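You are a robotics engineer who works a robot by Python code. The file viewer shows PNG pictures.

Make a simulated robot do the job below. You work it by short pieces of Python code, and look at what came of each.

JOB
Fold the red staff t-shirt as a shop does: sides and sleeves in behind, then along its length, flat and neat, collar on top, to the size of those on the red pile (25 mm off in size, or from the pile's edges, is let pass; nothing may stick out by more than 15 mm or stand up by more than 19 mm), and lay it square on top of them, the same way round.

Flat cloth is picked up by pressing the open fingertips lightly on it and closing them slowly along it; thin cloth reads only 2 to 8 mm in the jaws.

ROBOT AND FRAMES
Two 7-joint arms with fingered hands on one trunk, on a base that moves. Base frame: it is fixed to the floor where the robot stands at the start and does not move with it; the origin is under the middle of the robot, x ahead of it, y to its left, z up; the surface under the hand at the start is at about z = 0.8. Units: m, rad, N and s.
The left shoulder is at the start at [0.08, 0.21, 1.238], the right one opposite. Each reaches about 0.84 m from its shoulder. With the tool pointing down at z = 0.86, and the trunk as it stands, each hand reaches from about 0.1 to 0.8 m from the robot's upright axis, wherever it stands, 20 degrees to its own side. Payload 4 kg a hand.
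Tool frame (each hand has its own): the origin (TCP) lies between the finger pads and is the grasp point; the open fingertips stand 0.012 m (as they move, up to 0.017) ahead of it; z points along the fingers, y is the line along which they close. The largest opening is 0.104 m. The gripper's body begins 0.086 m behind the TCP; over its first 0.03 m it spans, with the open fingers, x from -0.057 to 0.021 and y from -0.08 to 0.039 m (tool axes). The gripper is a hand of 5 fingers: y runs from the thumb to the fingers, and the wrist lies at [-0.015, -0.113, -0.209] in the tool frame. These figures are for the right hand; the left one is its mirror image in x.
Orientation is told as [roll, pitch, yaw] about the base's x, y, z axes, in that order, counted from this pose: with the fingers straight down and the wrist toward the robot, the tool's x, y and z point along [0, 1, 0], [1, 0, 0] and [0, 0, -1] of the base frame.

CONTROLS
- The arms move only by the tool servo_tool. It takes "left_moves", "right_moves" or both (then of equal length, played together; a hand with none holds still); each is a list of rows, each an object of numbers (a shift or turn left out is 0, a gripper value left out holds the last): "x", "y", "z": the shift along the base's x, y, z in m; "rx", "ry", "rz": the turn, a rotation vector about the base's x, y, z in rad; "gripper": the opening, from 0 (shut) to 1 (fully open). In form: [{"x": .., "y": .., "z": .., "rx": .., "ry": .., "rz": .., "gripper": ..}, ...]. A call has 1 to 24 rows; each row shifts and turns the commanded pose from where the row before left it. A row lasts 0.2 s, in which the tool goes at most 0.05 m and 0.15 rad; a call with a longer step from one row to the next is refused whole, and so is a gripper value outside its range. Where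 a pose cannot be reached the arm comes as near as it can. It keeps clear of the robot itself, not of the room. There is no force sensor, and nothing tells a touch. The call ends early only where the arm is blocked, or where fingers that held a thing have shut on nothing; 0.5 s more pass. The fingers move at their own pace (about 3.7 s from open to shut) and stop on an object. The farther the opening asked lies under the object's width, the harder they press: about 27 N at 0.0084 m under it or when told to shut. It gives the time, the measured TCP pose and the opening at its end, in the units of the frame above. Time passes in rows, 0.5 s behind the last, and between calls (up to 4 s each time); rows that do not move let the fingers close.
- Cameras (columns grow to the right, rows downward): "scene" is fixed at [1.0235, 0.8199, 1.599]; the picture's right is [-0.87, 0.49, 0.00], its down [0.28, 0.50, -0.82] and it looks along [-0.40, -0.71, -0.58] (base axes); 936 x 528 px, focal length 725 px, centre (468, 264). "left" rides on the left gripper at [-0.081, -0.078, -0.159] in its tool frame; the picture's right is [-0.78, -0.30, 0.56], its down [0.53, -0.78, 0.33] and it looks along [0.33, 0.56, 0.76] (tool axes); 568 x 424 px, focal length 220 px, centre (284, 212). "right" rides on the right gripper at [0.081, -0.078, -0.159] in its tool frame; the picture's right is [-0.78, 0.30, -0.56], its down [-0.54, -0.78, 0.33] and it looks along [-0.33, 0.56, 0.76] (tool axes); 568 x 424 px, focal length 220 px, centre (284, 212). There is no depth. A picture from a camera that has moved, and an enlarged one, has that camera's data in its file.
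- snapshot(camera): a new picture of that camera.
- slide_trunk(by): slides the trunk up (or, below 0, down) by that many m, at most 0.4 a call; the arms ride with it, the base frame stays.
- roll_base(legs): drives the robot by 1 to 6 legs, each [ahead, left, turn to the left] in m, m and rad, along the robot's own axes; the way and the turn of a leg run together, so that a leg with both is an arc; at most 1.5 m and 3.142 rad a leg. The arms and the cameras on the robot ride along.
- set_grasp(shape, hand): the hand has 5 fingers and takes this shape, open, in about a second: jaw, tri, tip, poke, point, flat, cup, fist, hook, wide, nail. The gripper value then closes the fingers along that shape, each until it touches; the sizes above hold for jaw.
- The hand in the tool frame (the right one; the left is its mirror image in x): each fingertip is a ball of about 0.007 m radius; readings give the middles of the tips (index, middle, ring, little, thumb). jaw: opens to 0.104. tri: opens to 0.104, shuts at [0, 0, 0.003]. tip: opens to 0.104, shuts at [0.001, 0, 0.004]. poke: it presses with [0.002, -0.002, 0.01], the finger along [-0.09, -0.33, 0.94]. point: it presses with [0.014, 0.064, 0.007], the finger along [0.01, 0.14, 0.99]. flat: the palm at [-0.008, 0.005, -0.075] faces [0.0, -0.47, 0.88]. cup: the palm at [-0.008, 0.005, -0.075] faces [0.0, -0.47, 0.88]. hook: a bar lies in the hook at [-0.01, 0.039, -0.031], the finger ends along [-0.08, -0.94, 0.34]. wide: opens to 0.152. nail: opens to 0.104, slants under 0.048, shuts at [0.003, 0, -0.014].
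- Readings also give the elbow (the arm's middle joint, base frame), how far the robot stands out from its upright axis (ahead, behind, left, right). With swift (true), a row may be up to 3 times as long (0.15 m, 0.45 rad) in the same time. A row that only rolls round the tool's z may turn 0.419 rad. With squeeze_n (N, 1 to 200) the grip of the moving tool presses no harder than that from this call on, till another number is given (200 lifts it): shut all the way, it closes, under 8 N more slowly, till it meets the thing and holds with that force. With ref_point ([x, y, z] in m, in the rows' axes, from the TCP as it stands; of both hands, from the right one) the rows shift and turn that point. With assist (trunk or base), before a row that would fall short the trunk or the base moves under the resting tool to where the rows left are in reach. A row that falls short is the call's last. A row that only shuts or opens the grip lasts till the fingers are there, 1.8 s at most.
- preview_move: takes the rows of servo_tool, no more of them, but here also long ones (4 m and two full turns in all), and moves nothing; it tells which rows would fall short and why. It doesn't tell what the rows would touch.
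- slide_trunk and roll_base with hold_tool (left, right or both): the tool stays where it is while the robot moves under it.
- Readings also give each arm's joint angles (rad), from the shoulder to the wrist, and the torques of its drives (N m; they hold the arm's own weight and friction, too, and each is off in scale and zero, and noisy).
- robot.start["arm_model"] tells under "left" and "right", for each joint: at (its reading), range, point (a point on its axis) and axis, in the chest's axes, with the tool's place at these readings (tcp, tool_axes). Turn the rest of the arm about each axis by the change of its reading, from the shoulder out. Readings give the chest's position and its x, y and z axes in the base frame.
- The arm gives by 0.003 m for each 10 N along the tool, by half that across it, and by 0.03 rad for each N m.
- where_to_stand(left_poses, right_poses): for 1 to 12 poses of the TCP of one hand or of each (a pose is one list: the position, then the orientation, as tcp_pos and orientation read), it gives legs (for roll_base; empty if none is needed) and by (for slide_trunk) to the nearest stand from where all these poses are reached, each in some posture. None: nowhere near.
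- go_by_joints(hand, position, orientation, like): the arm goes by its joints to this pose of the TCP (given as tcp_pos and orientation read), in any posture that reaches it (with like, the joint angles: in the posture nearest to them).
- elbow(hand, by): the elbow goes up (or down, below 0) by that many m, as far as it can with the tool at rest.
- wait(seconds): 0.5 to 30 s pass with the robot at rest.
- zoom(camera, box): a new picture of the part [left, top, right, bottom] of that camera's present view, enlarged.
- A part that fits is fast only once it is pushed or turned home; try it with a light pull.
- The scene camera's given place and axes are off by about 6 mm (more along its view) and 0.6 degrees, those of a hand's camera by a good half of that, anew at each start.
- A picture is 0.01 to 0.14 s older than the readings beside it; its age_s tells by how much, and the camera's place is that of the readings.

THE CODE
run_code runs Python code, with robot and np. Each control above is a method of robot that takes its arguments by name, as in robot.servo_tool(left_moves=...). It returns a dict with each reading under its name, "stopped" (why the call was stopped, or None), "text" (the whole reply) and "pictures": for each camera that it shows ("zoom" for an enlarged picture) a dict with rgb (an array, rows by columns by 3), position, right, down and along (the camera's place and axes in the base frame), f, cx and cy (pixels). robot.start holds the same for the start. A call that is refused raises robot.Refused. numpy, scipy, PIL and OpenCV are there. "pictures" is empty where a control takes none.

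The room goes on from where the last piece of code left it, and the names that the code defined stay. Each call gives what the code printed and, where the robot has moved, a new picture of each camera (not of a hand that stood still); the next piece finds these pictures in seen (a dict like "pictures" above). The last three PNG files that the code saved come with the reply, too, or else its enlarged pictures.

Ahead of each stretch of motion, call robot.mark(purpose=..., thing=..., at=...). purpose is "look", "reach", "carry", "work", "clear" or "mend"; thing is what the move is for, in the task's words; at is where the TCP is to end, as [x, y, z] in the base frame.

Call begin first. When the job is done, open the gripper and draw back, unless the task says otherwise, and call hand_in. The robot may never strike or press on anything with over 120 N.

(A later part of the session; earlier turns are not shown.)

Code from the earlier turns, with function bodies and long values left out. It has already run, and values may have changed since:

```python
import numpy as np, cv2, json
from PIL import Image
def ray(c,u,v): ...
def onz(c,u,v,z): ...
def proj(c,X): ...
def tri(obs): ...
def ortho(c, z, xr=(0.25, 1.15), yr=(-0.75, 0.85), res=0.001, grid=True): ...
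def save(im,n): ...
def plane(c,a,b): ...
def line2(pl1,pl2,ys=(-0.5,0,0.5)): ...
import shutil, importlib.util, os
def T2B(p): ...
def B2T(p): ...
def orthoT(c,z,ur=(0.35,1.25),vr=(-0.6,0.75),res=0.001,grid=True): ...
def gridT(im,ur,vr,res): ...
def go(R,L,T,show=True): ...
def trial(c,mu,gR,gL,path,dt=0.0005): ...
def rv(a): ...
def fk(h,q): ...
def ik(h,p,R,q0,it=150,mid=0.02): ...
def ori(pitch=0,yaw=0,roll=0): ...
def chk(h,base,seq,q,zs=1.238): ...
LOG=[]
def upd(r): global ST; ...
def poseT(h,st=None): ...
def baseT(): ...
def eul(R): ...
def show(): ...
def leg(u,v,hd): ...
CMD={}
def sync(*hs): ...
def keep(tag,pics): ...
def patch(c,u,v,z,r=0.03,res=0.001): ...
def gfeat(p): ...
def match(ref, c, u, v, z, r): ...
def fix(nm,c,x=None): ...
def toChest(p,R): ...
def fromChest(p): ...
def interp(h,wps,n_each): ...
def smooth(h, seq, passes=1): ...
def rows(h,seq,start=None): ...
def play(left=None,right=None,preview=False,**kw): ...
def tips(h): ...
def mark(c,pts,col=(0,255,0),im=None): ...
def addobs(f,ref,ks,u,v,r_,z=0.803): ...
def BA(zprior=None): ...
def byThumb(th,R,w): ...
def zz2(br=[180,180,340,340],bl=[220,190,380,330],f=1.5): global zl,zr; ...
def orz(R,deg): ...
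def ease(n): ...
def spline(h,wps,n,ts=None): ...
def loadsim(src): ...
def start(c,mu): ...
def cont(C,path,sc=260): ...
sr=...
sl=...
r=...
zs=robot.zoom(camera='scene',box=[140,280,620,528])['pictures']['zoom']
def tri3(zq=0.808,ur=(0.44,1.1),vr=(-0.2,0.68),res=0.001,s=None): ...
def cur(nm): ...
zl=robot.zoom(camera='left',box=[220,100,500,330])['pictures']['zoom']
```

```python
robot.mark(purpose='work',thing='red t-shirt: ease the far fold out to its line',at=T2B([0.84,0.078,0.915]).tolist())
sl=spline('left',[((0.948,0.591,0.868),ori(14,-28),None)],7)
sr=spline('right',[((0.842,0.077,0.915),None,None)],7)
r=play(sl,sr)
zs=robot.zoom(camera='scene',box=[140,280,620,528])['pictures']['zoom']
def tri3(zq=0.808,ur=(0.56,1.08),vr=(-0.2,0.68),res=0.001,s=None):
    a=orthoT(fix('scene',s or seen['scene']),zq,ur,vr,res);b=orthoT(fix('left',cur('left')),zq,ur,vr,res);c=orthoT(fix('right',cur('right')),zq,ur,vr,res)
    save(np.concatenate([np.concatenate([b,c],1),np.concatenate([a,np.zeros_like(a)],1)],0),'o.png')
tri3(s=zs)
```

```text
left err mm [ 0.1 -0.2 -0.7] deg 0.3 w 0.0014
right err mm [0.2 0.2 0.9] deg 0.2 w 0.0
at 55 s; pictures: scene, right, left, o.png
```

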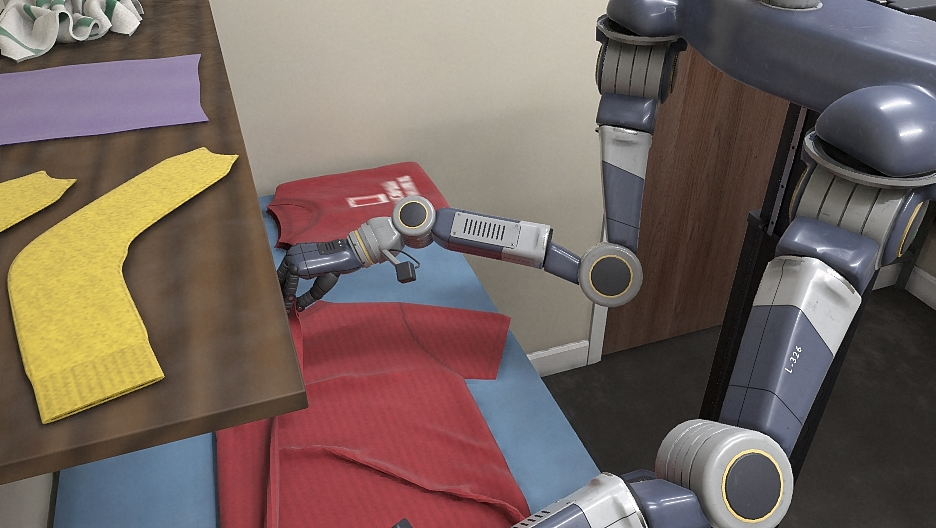

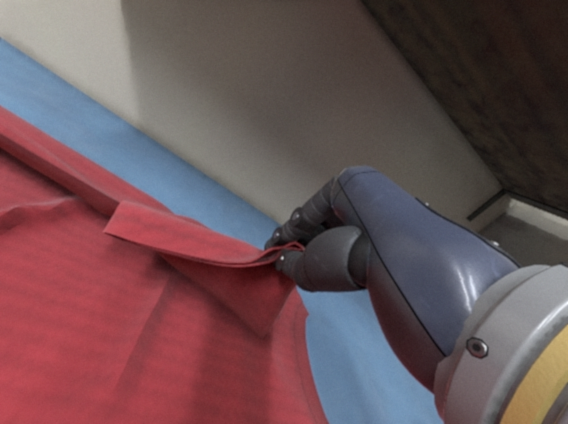

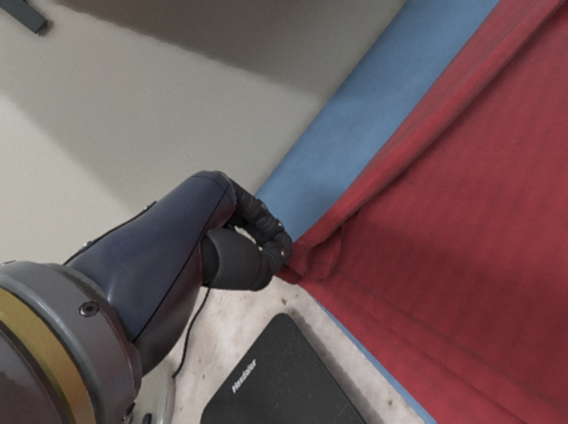

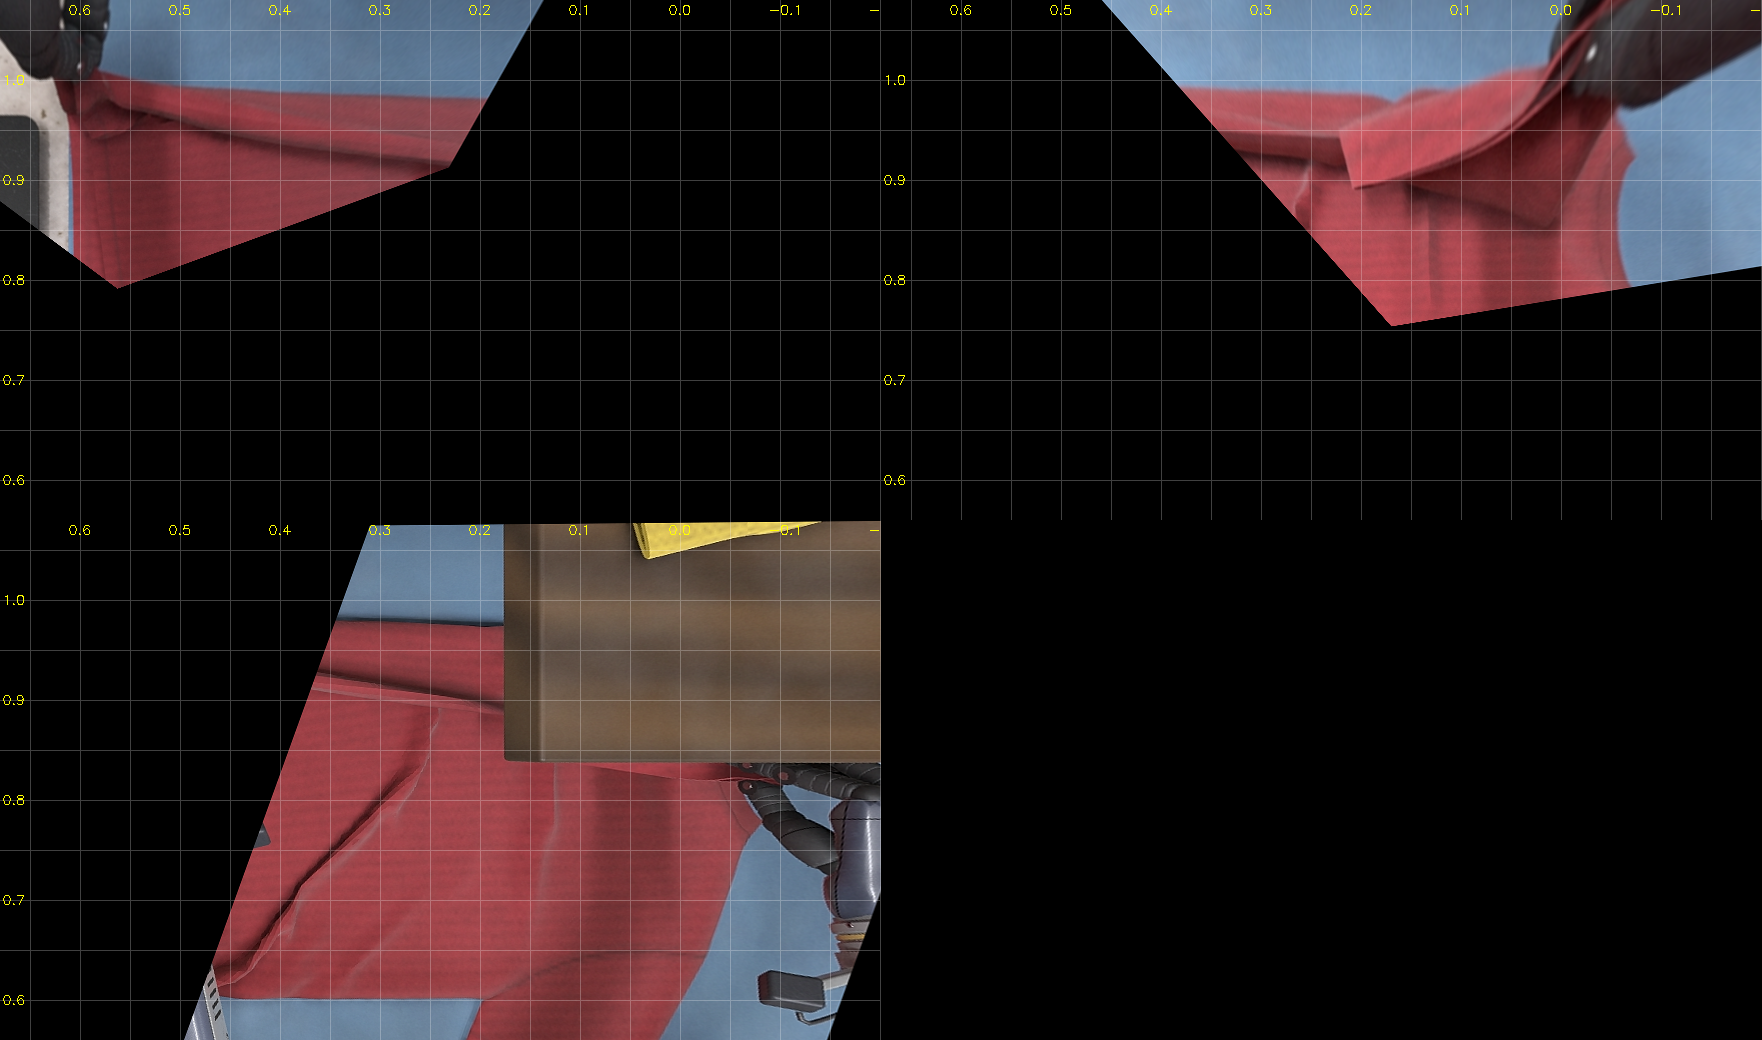

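```python
robot.mark(purpose='work',thing='red t-shirt: lay the far side and sleeve down',at=T2B([0.772,0.082,0.828]).tolist())
sl=spline('left',[((0.938,0.591,0.848),ori(12,-30),None),((0.924,0.591,0.829),ori(10,-32),None)],10)
sr=spline('right',[((0.805,0.08,0.875),ori(38),None),((0.773,0.082,0.829),ori(40),None)],10)
r=play(sl,sr)
zs=robot.zoom(camera='scene',box=[140,280,620,528])['pictures']['zoom']
tri3(s=zs);zz2(br=[100,140,400,380],bl=[220,100,500,330])
```

```text
left err mm [ 0.1 -0.4 -0.5] deg 0.4 w 0.0014
right err mm [-0.2  0.2  0.3] deg 0.5 w 0.0
at 58 s; pictures: scene, right, left, o.png, z1.png
```

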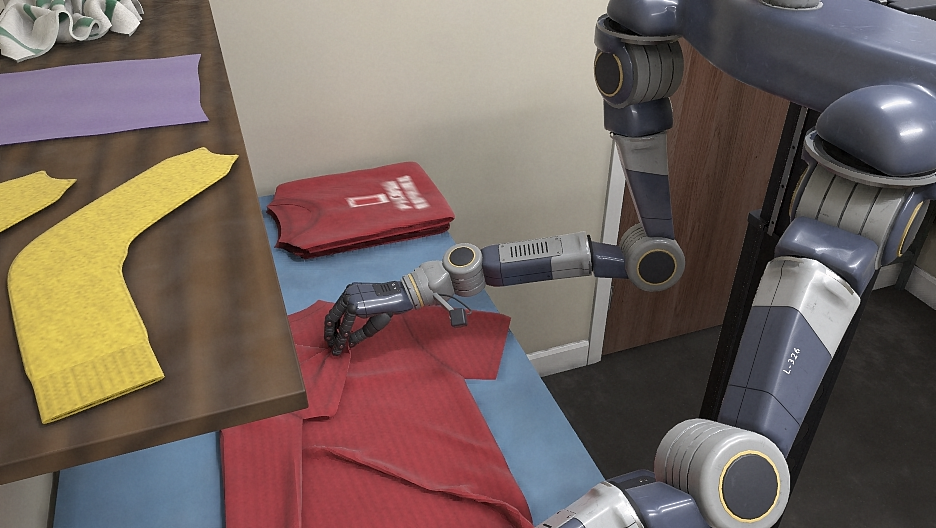

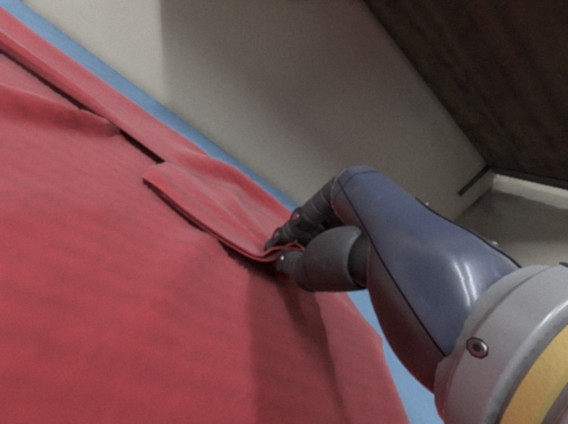

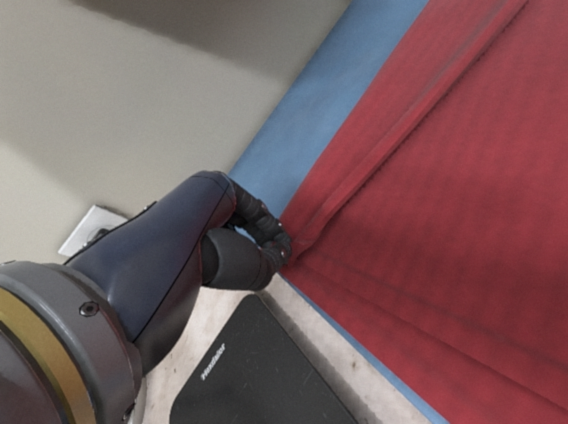

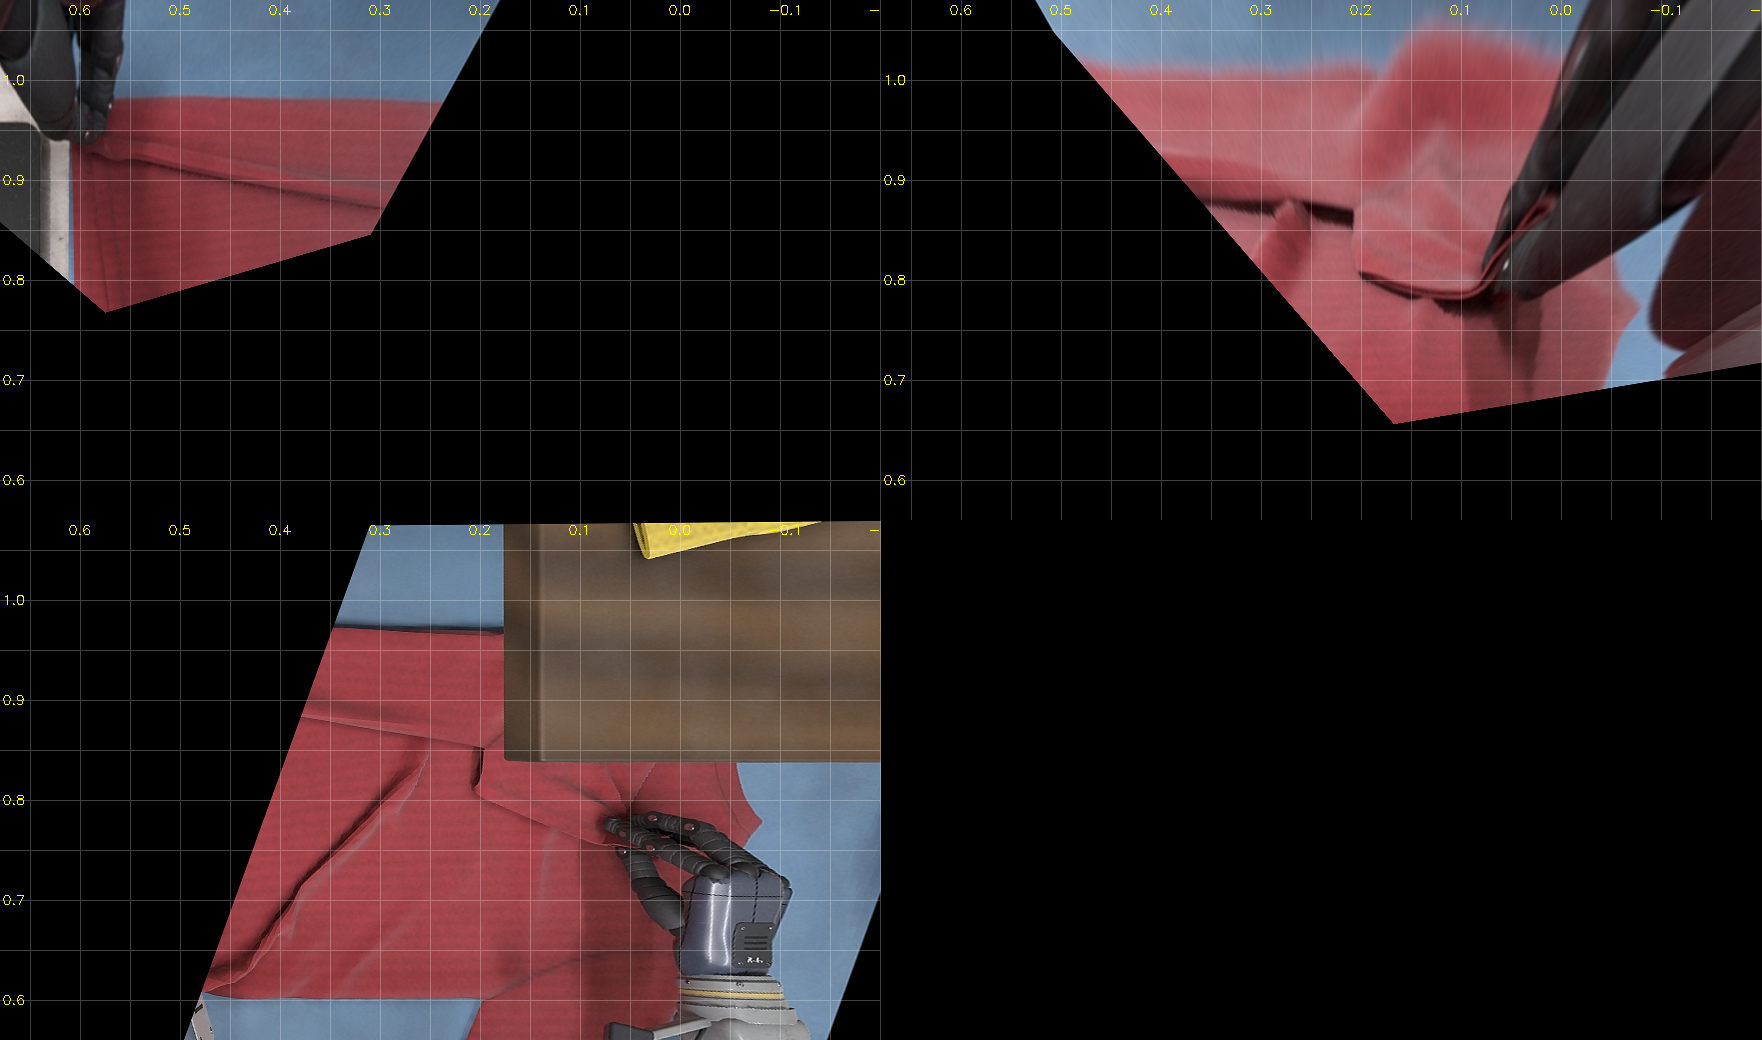

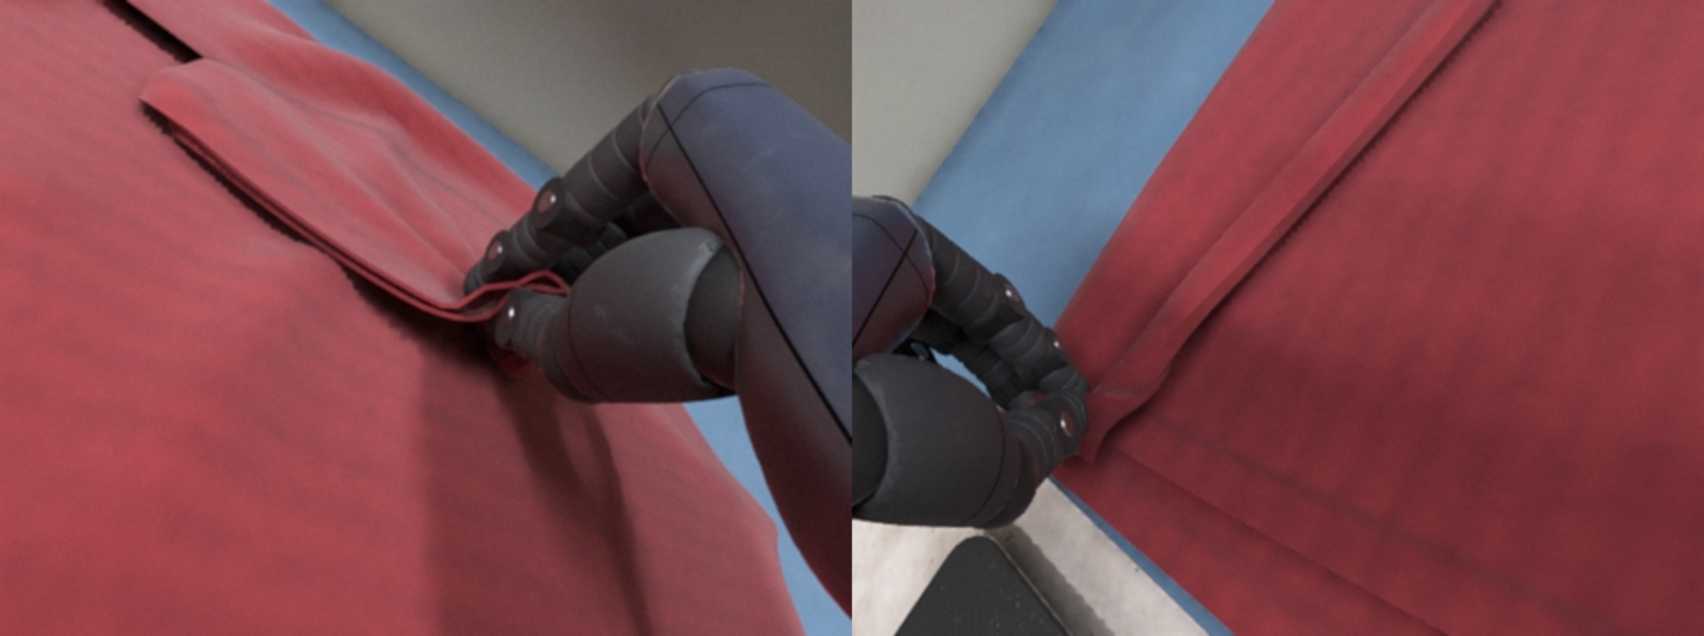

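```python
robot.mark(purpose='clear',thing='far flap of the red t-shirt',at=T2B([0.69,0.08,0.89]).tolist())
pl,Rl=CMD['left'];pr,Rr=CMD['right']
Rl2=ori(2,-32);yl=Rl2[:,1]*[1,1,0];yr=Rr[:,1]
b=np.array([pl[0],pl[1],0.8215])
sl=interp('left',[(b,Rl2,0.0),(b-yl*0.006,Rl2,0.014),(b-yl*0.022,Rl2,0.046),(b-yl*0.024+[0,0,0.02],Rl2,0.05),(b-yl*0.04+[0,0,0.07],Rl2,0.05)],[2,2,6,2,3])
sl[2]=(sl[2][0],sl[2][1],0.014)
a=pr+yr*0.014
sr=interp('right',[(None,None,0.0),(pr+yr*0.007,None,0.014),(a,None,0.028),(a+[-0.05,0,0.012],None,0.036),(a+[-0.09,0,0.05],None,0.05)],[2,2,3,5,3])
sr[2]=(sr[2][0],sr[2][1],0.014)
r=play(sl,sr);show()
zs=robot.zoom(camera='scene',box=[140,280,620,528])['pictures']['zoom']
tri3(s=zs,ur=(0.45,1.08));zz2(br=[60,120,400,380],bl=[220,100,500,380])
```

```text
left err mm [-0.2  0.1 -0.1] deg 0.3 w 0.0497
right err mm [-0.4  1.   0.1] deg 0.1 w 0.0485
t 61.2 base [ 0.216  0.311 -0.24 ] chest z 1.2381
left [0.8899 0.6123 0.8914] z-axis [ 0.034 -0.021 -0.999] y-axis [ 0.849 -0.528  0.04 ] w 0.0497 elb [0.49 0.69 1.08] q [0.651, 1.065, -0.956, 0.771, 1.227, -1.021, -0.721]
right [0.6933 0.083  0.8881] z-axis [ 0.644  0.001 -0.765] y-axis [ 0.765 -0.002  0.644] w 0.0485 elb [0.29 0.31 1.02] q [-1.522, 0.696, 2.391, 1.899, 0.981, -0.881, -1.644]
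at 61 s; pictures: scene, right, left, o.png, z1.png
```

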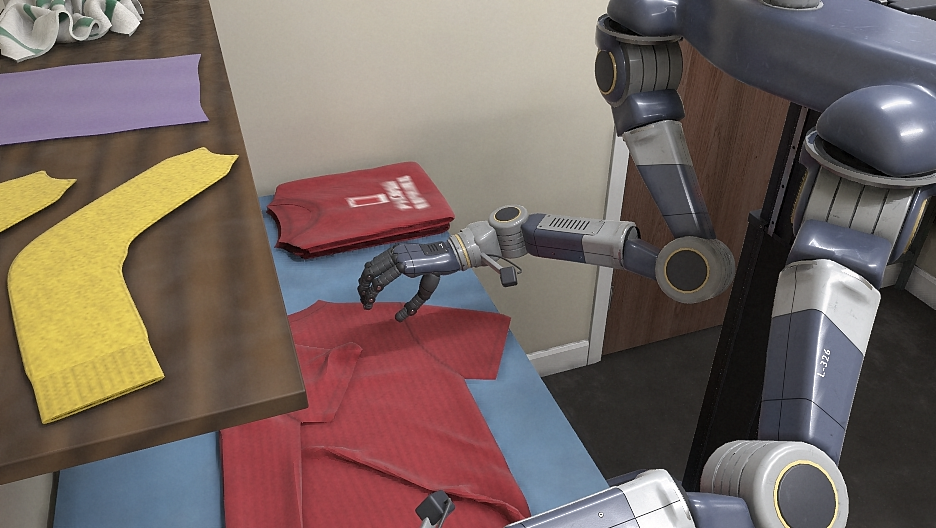

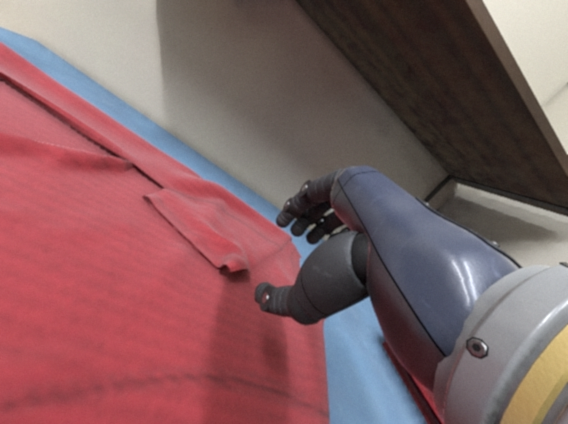

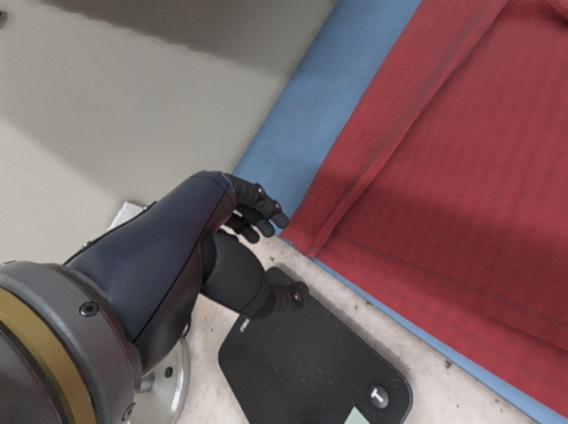

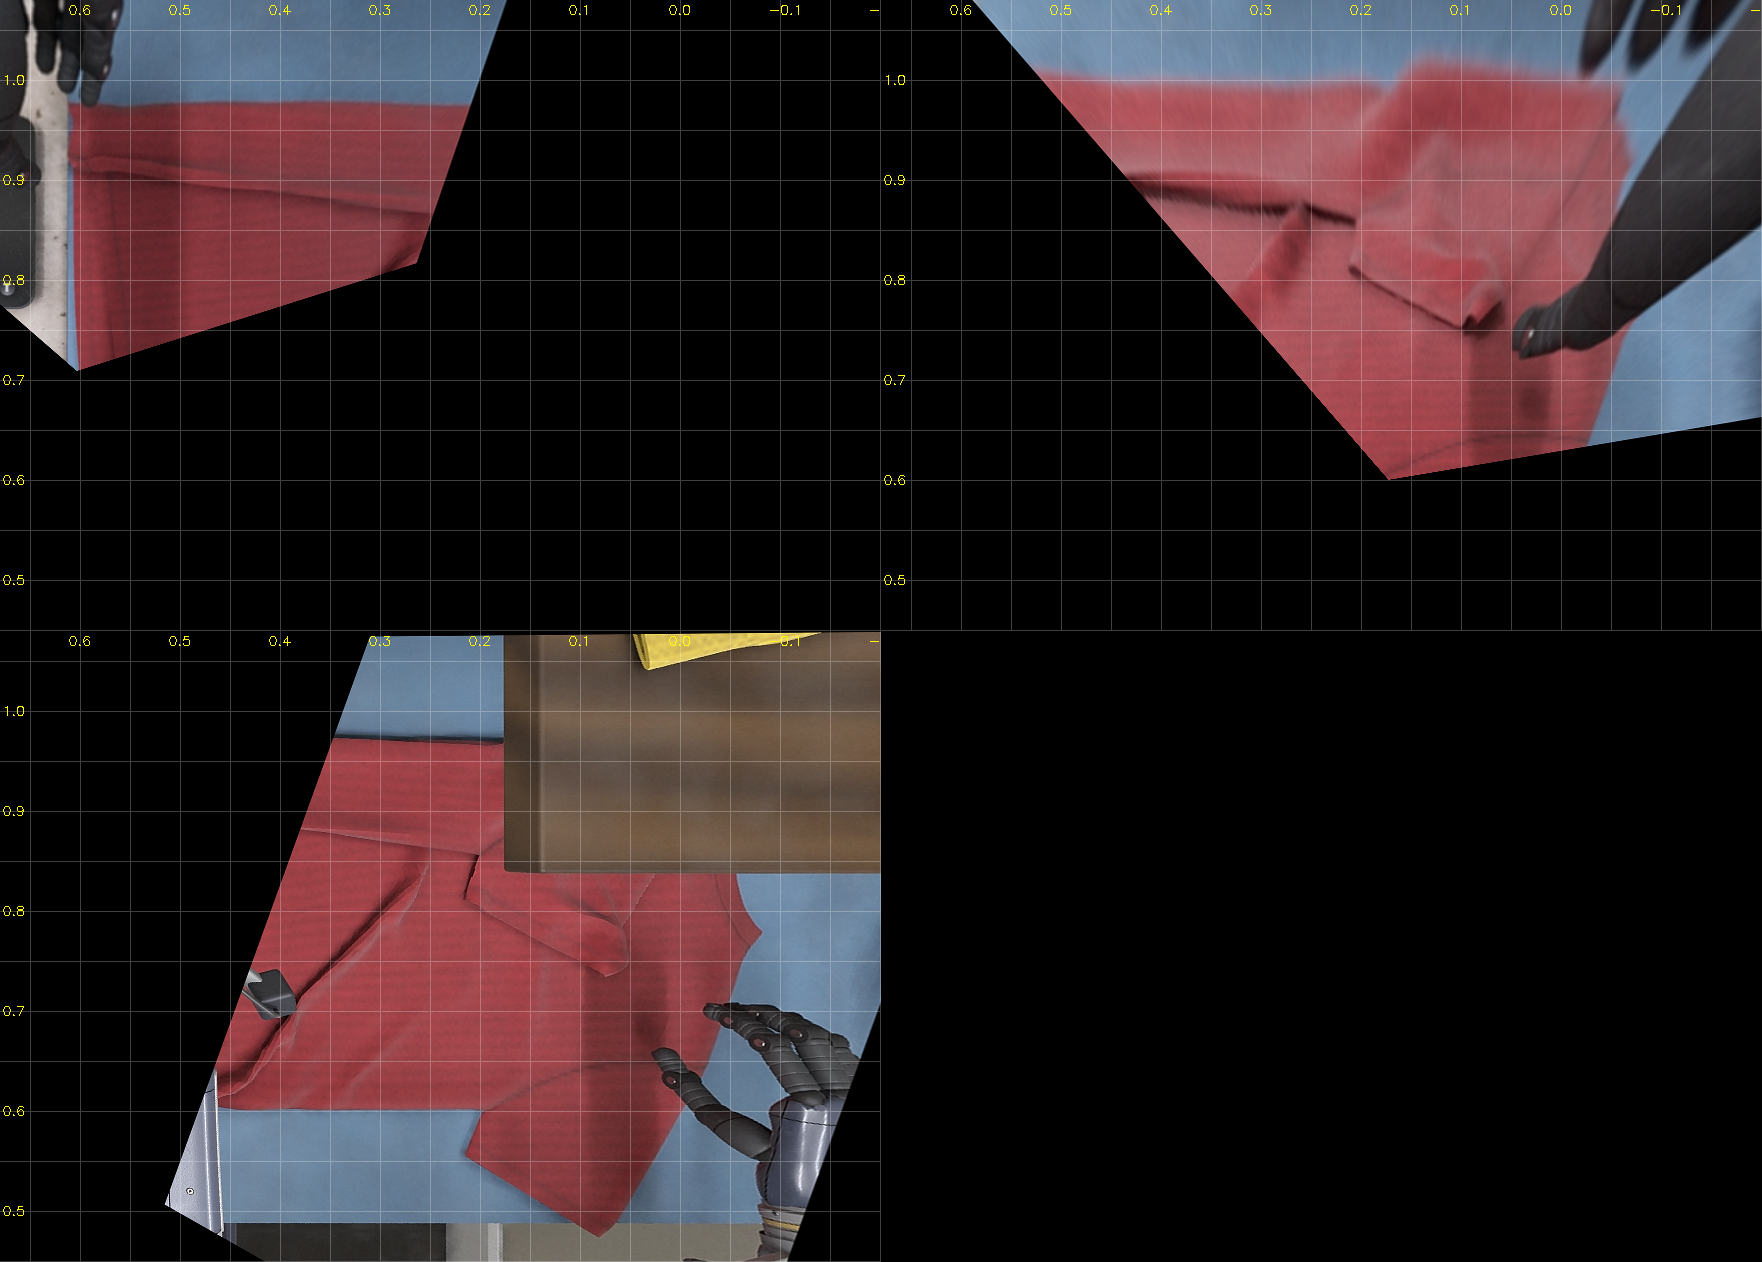

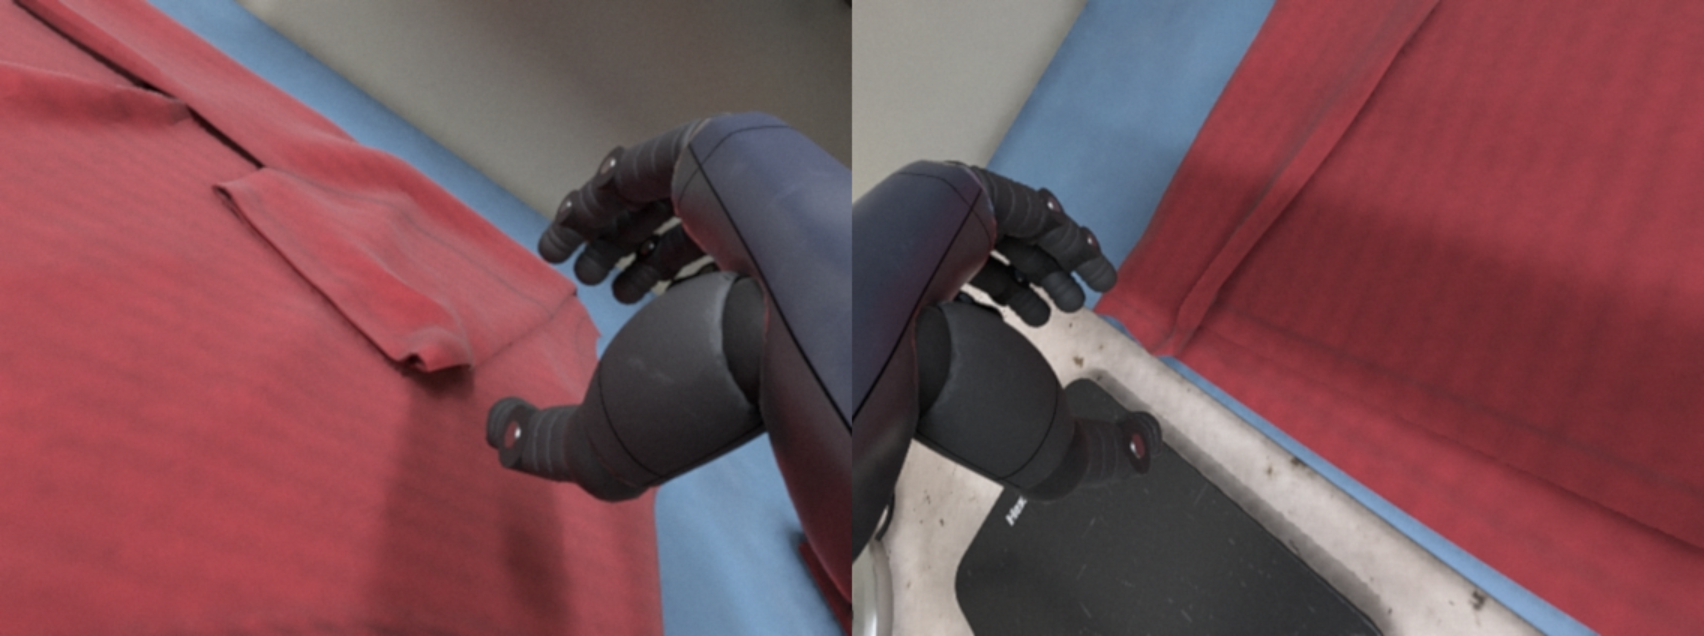

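```python
keep('fold1',seen)
robot.mark(purpose='reach',thing='near hem corner of the red t-shirt',at=T2B([0.64,0.58,0.95]).tolist())
sl=spline('left',[((0.64,0.585,0.95),ori(0,-35),0.04)],10)
r=play(sl,preview=True)
if 'fall short' not in r['text']: r=play(sl);show()
cl=cur('left');save(orthoT(fix('left',cl),0.805,ur=(0.44,1.05),vr=(0.1,0.7),res=0.0007),'o.png')
zl=robot.zoom(camera='left',box=[180,20,568,400])['pictures']['zoom'];save(cv2.resize(zl['rgb'],None,fx=1.7,fy=1.7),'z1.png')
```

```text
every row is in reach
left fingertips at the last pose, as now bent (base frame): [[0.747, 0.444, 0.946], [0.759, 0.456, 0.946], [0.77, 0.467, 0.95], [0.782, 0.477, 0.962], [0.704, 0.494, 0.947]]
left err mm [ 0.3 -0.2 -0.1] deg 0.2 w 0.0398
t 63.8 base [ 0.216  0.311 -0.24 ] chest z 1.2371
left [0.6403 0.5848 0.9499] z-axis [ 0.003  0.    -1.   ] y-axis [ 0.82  -0.572  0.002] w 0.0398 elb [0.3 0.7 1. ] q [1.424, 0.661, -1.201, 1.957, 1.016, -1.511, -0.428]
right [0.6935 0.0831 0.888 ] z-axis [ 0.644 -0.    -0.765] y-axis [ 0.765 -0.002  0.644] w 0.0485 elb [0.29 0.31 1.02] q [-1.52, 0.696, 2.386, 1.899, 0.976, -0.878, -1.639]
at 64 s; pictures: scene, left, o.png, z1.png
```

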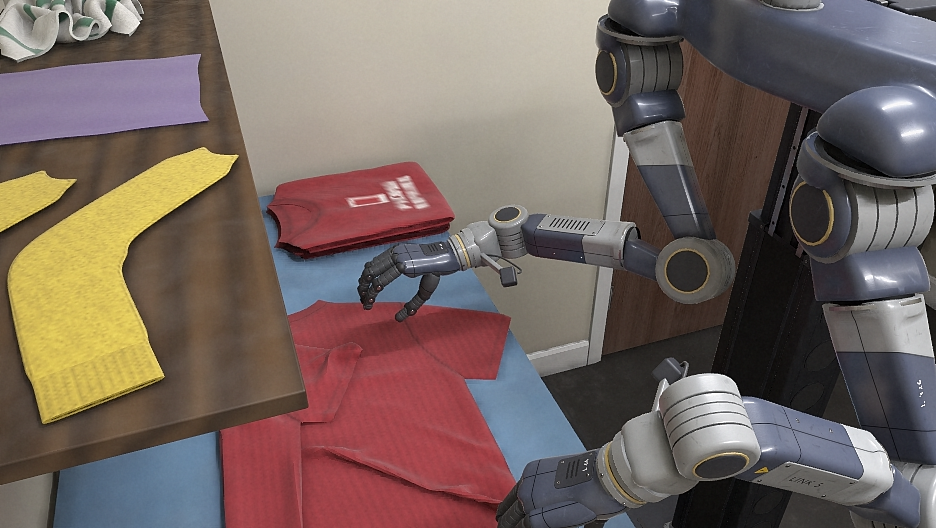

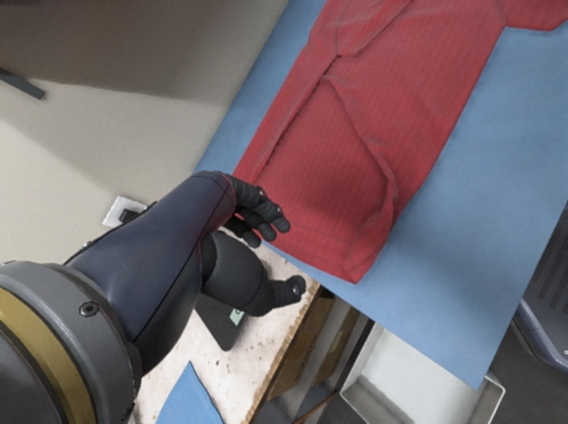

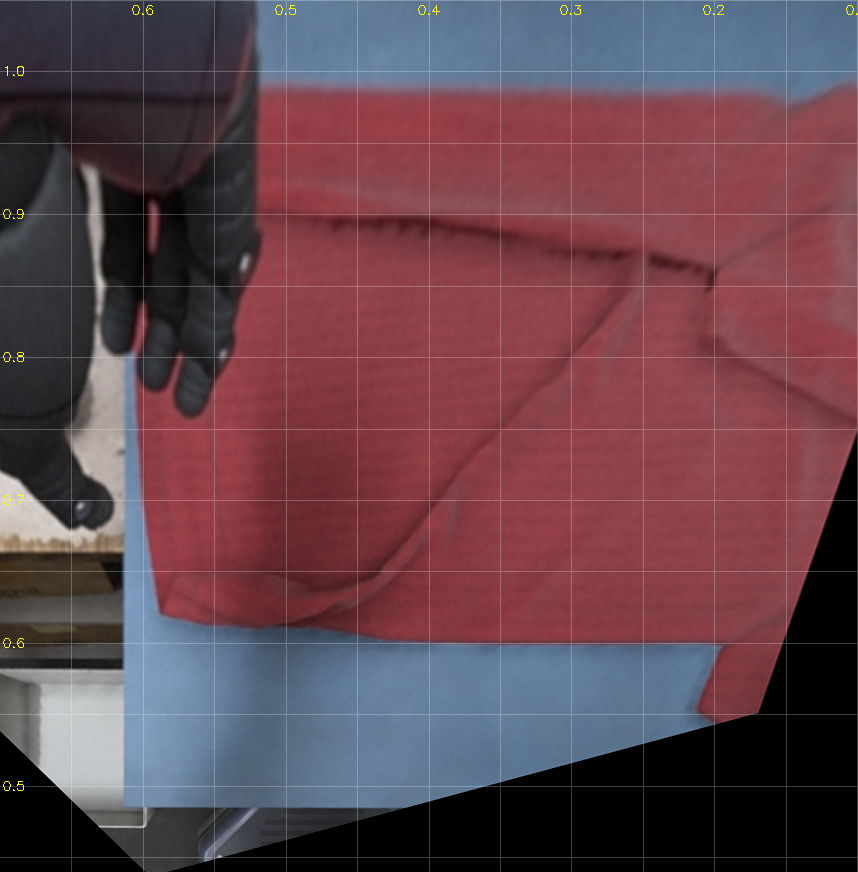

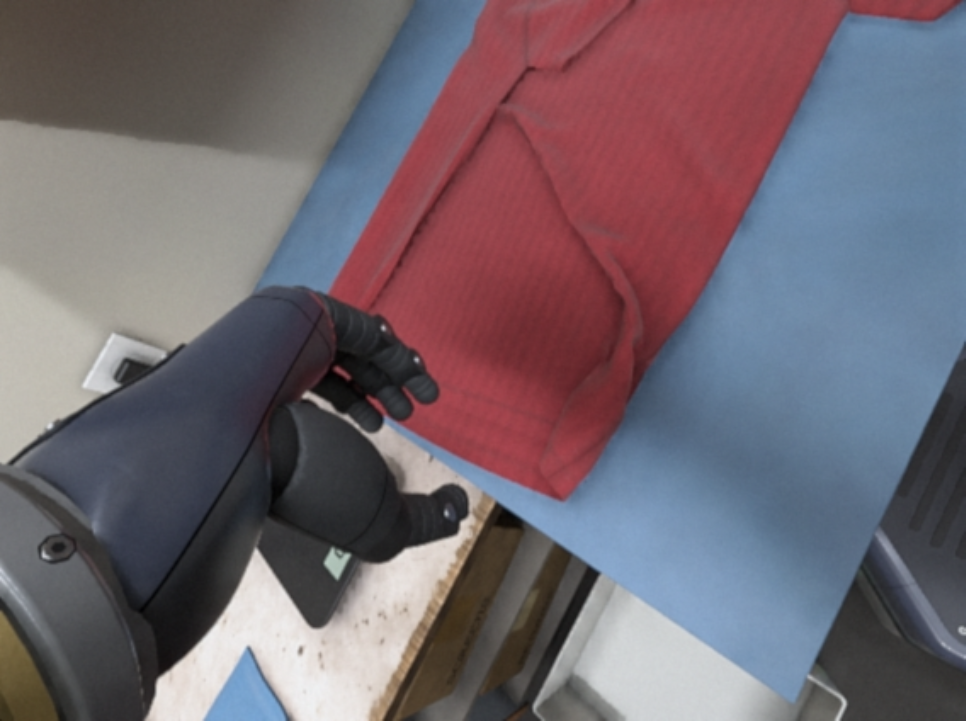

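```python
keep('hemview',seen)
zl=robot.zoom(camera='left',box=[290,160,450,300])['pictures']['zoom'];im=zl['rgb'].astype(np.float32)
def enh(rgb,f=2.0):
    g=rgb.astype(np.float32);l=g.mean(2,keepdims=True);b=cv2.GaussianBlur(l[...,0],(0,0),25)[...,None]
    return cv2.resize(np.clip(g*(np.clip(l/b,0.2,3)**2.5)*(110/b)**0.7,0,255).astype(np.uint8),None,fx=f,fy=f,interpolation=cv2.INTER_CUBIC)
save(enh(zl['rgb']),'z1.png')
save(enh(orthoT(fix('left',zl),0.805,ur=(0.57,0.85),vr=(0.35,0.64),res=0.0003,grid=False),1),'o.png')
zl2=robot.zoom(camera='left',box=[220,30,420,230])['pictures']['zoom'];save(enh(zl2['rgb']),'z2.png')
```

```text
code45:6: RuntimeWarning: invalid value encountered in divide
  return cv2.resize(np.clip(g*(np.clip(l/b,0.2,3)**2.5)*(110/b)**0.7,0,255).astype(np.uint8),None,fx=f,fy=f,interpolation=cv2.INTER_CUBIC)
code45:6: RuntimeWarning: divide by zero encountered in divide
  return cv2.resize(np.clip(g*(np.clip(l/b,0.2,3)**2.5)*(110/b)**0.7,0,255).astype(np.uint8),None,fx=f,fy=f,interpolation=cv2.INTER_CUBIC)
code45:6: RuntimeWarning: invalid value encountered in cast
  return cv2.resize(np.clip(g*(np.clip(l/b,0.2,3)**2.5)*(110/b)**0.7,0,255).astype(np.uint8),None,fx=f,fy=f,interpolation=cv2.INTER_CUBIC)
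at 64 s; pictures: z1.png, o.png, z2.png
```

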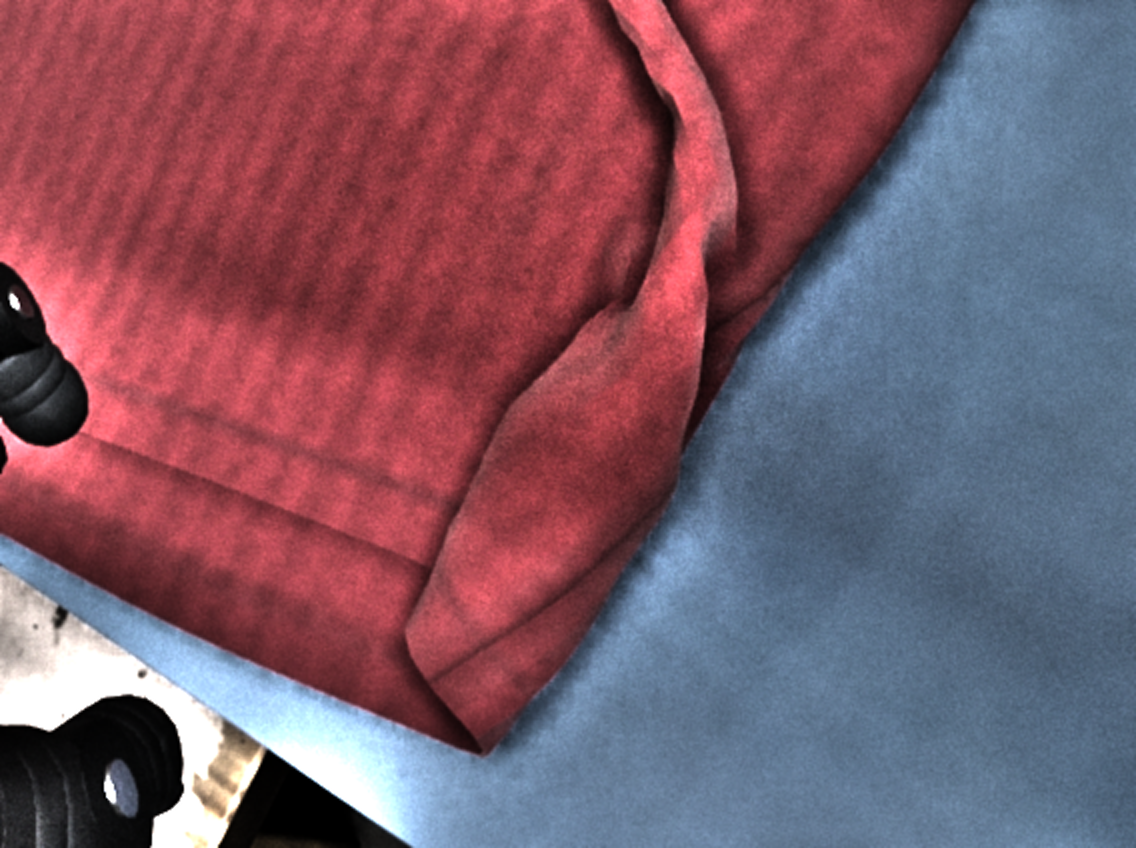

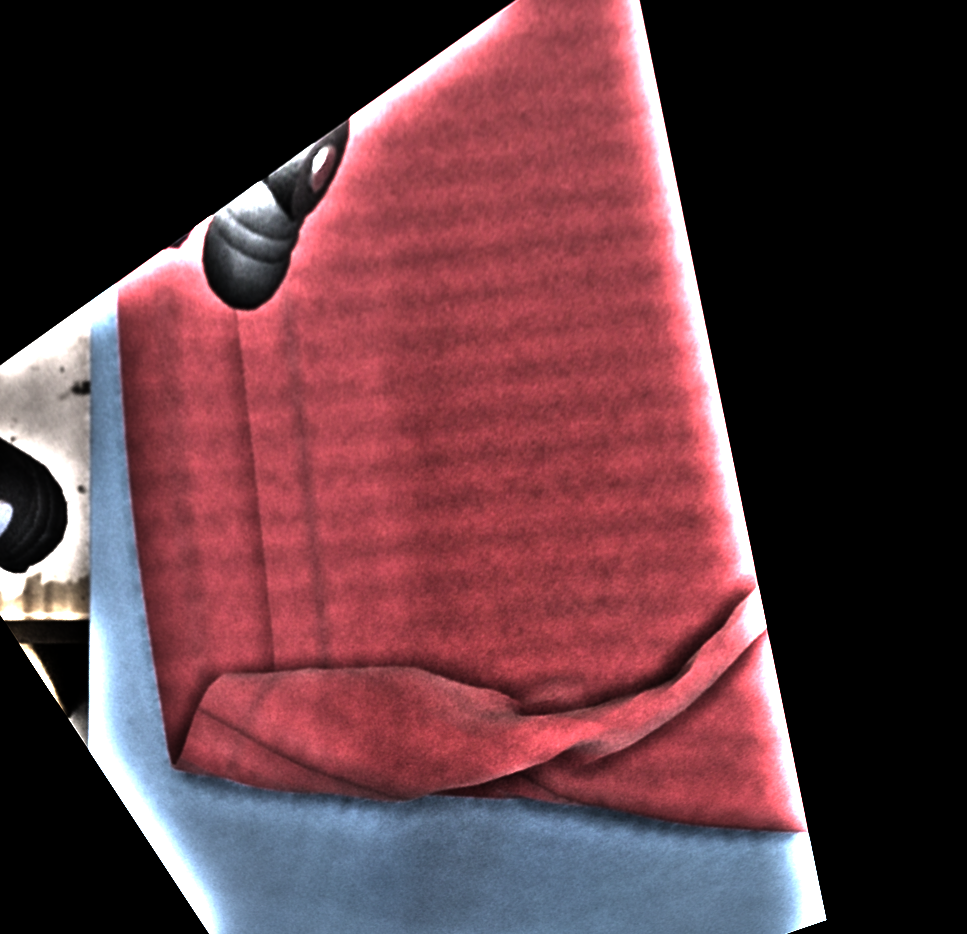

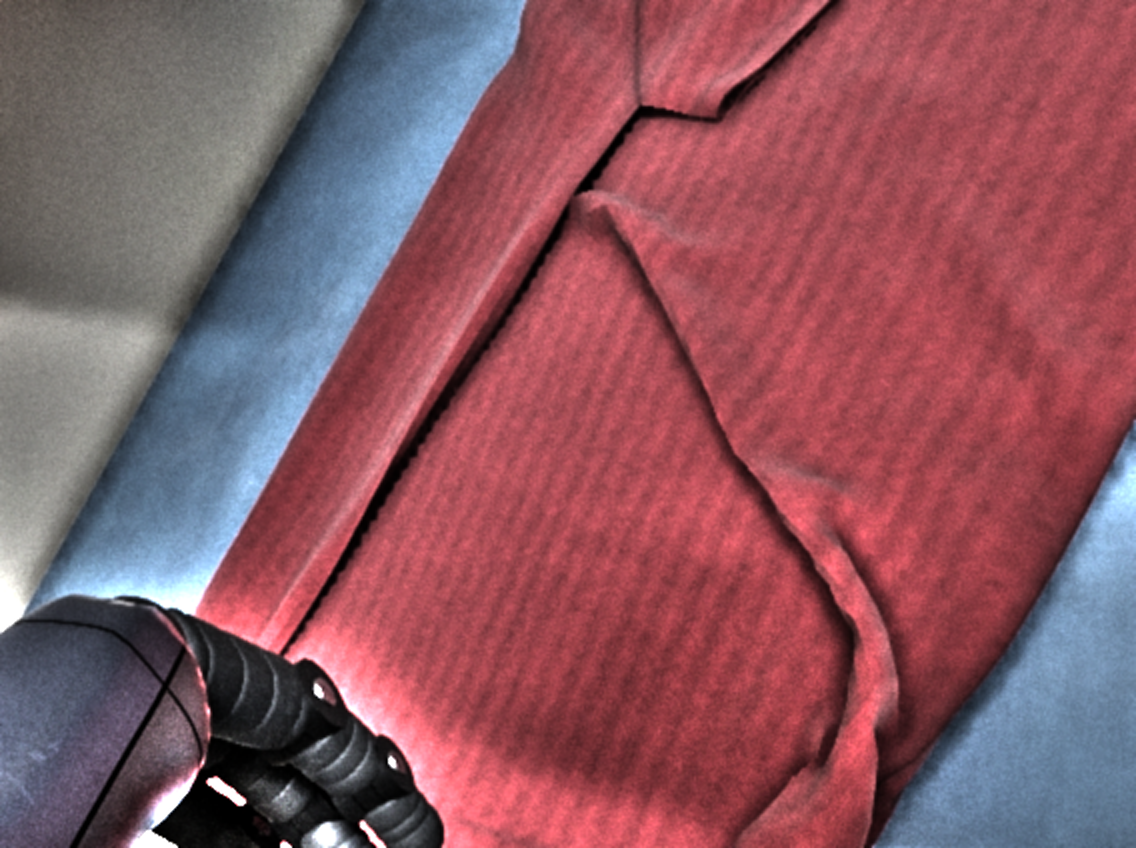

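```python
def enh(rgb,f=2.0,g_=2.0):
    g=rgb.astype(np.float32)+1;l=g.mean(2,keepdims=True);b=cv2.GaussianBlur(l[...,0],(0,0),25)[...,None]
    return cv2.resize(np.clip(g*(np.clip(l/b,0.2,3)**g_)*(110/b)**0.7,0,255).astype(np.uint8),None,fx=f,fy=f,interpolation=cv2.INTER_CUBIC)
c=[l for l in LOG if l[0]=='fold1'][0][2]['left']
save(enh(orthoT(fix('left',c),0.808,ur=(0.78,1.02),vr=(0.2,0.66),res=0.0004,grid=False),1),'o.png')
save(enh(zl['rgb'],1),'z0.png')
im=np.array(Image.open('z0.png'))
c2=[l for l in LOG if l[0]=='fold1a'][0][2]['left']
save(enh(cv2.resize(c['rgb'][100:330,240:480],None,fx=4,fy=4,interpolation=cv2.INTER_CUBIC),1),'z1.png')
zs=robot.zoom(camera='scene',box=[200,400,430,528])['pictures']['zoom'];save(enh(zs['rgb'],1.5,1.0),'z2.png')
os.remove('z0.png')
```

```text
at 64 s; pictures: o.png, z1.png, z2.png
```

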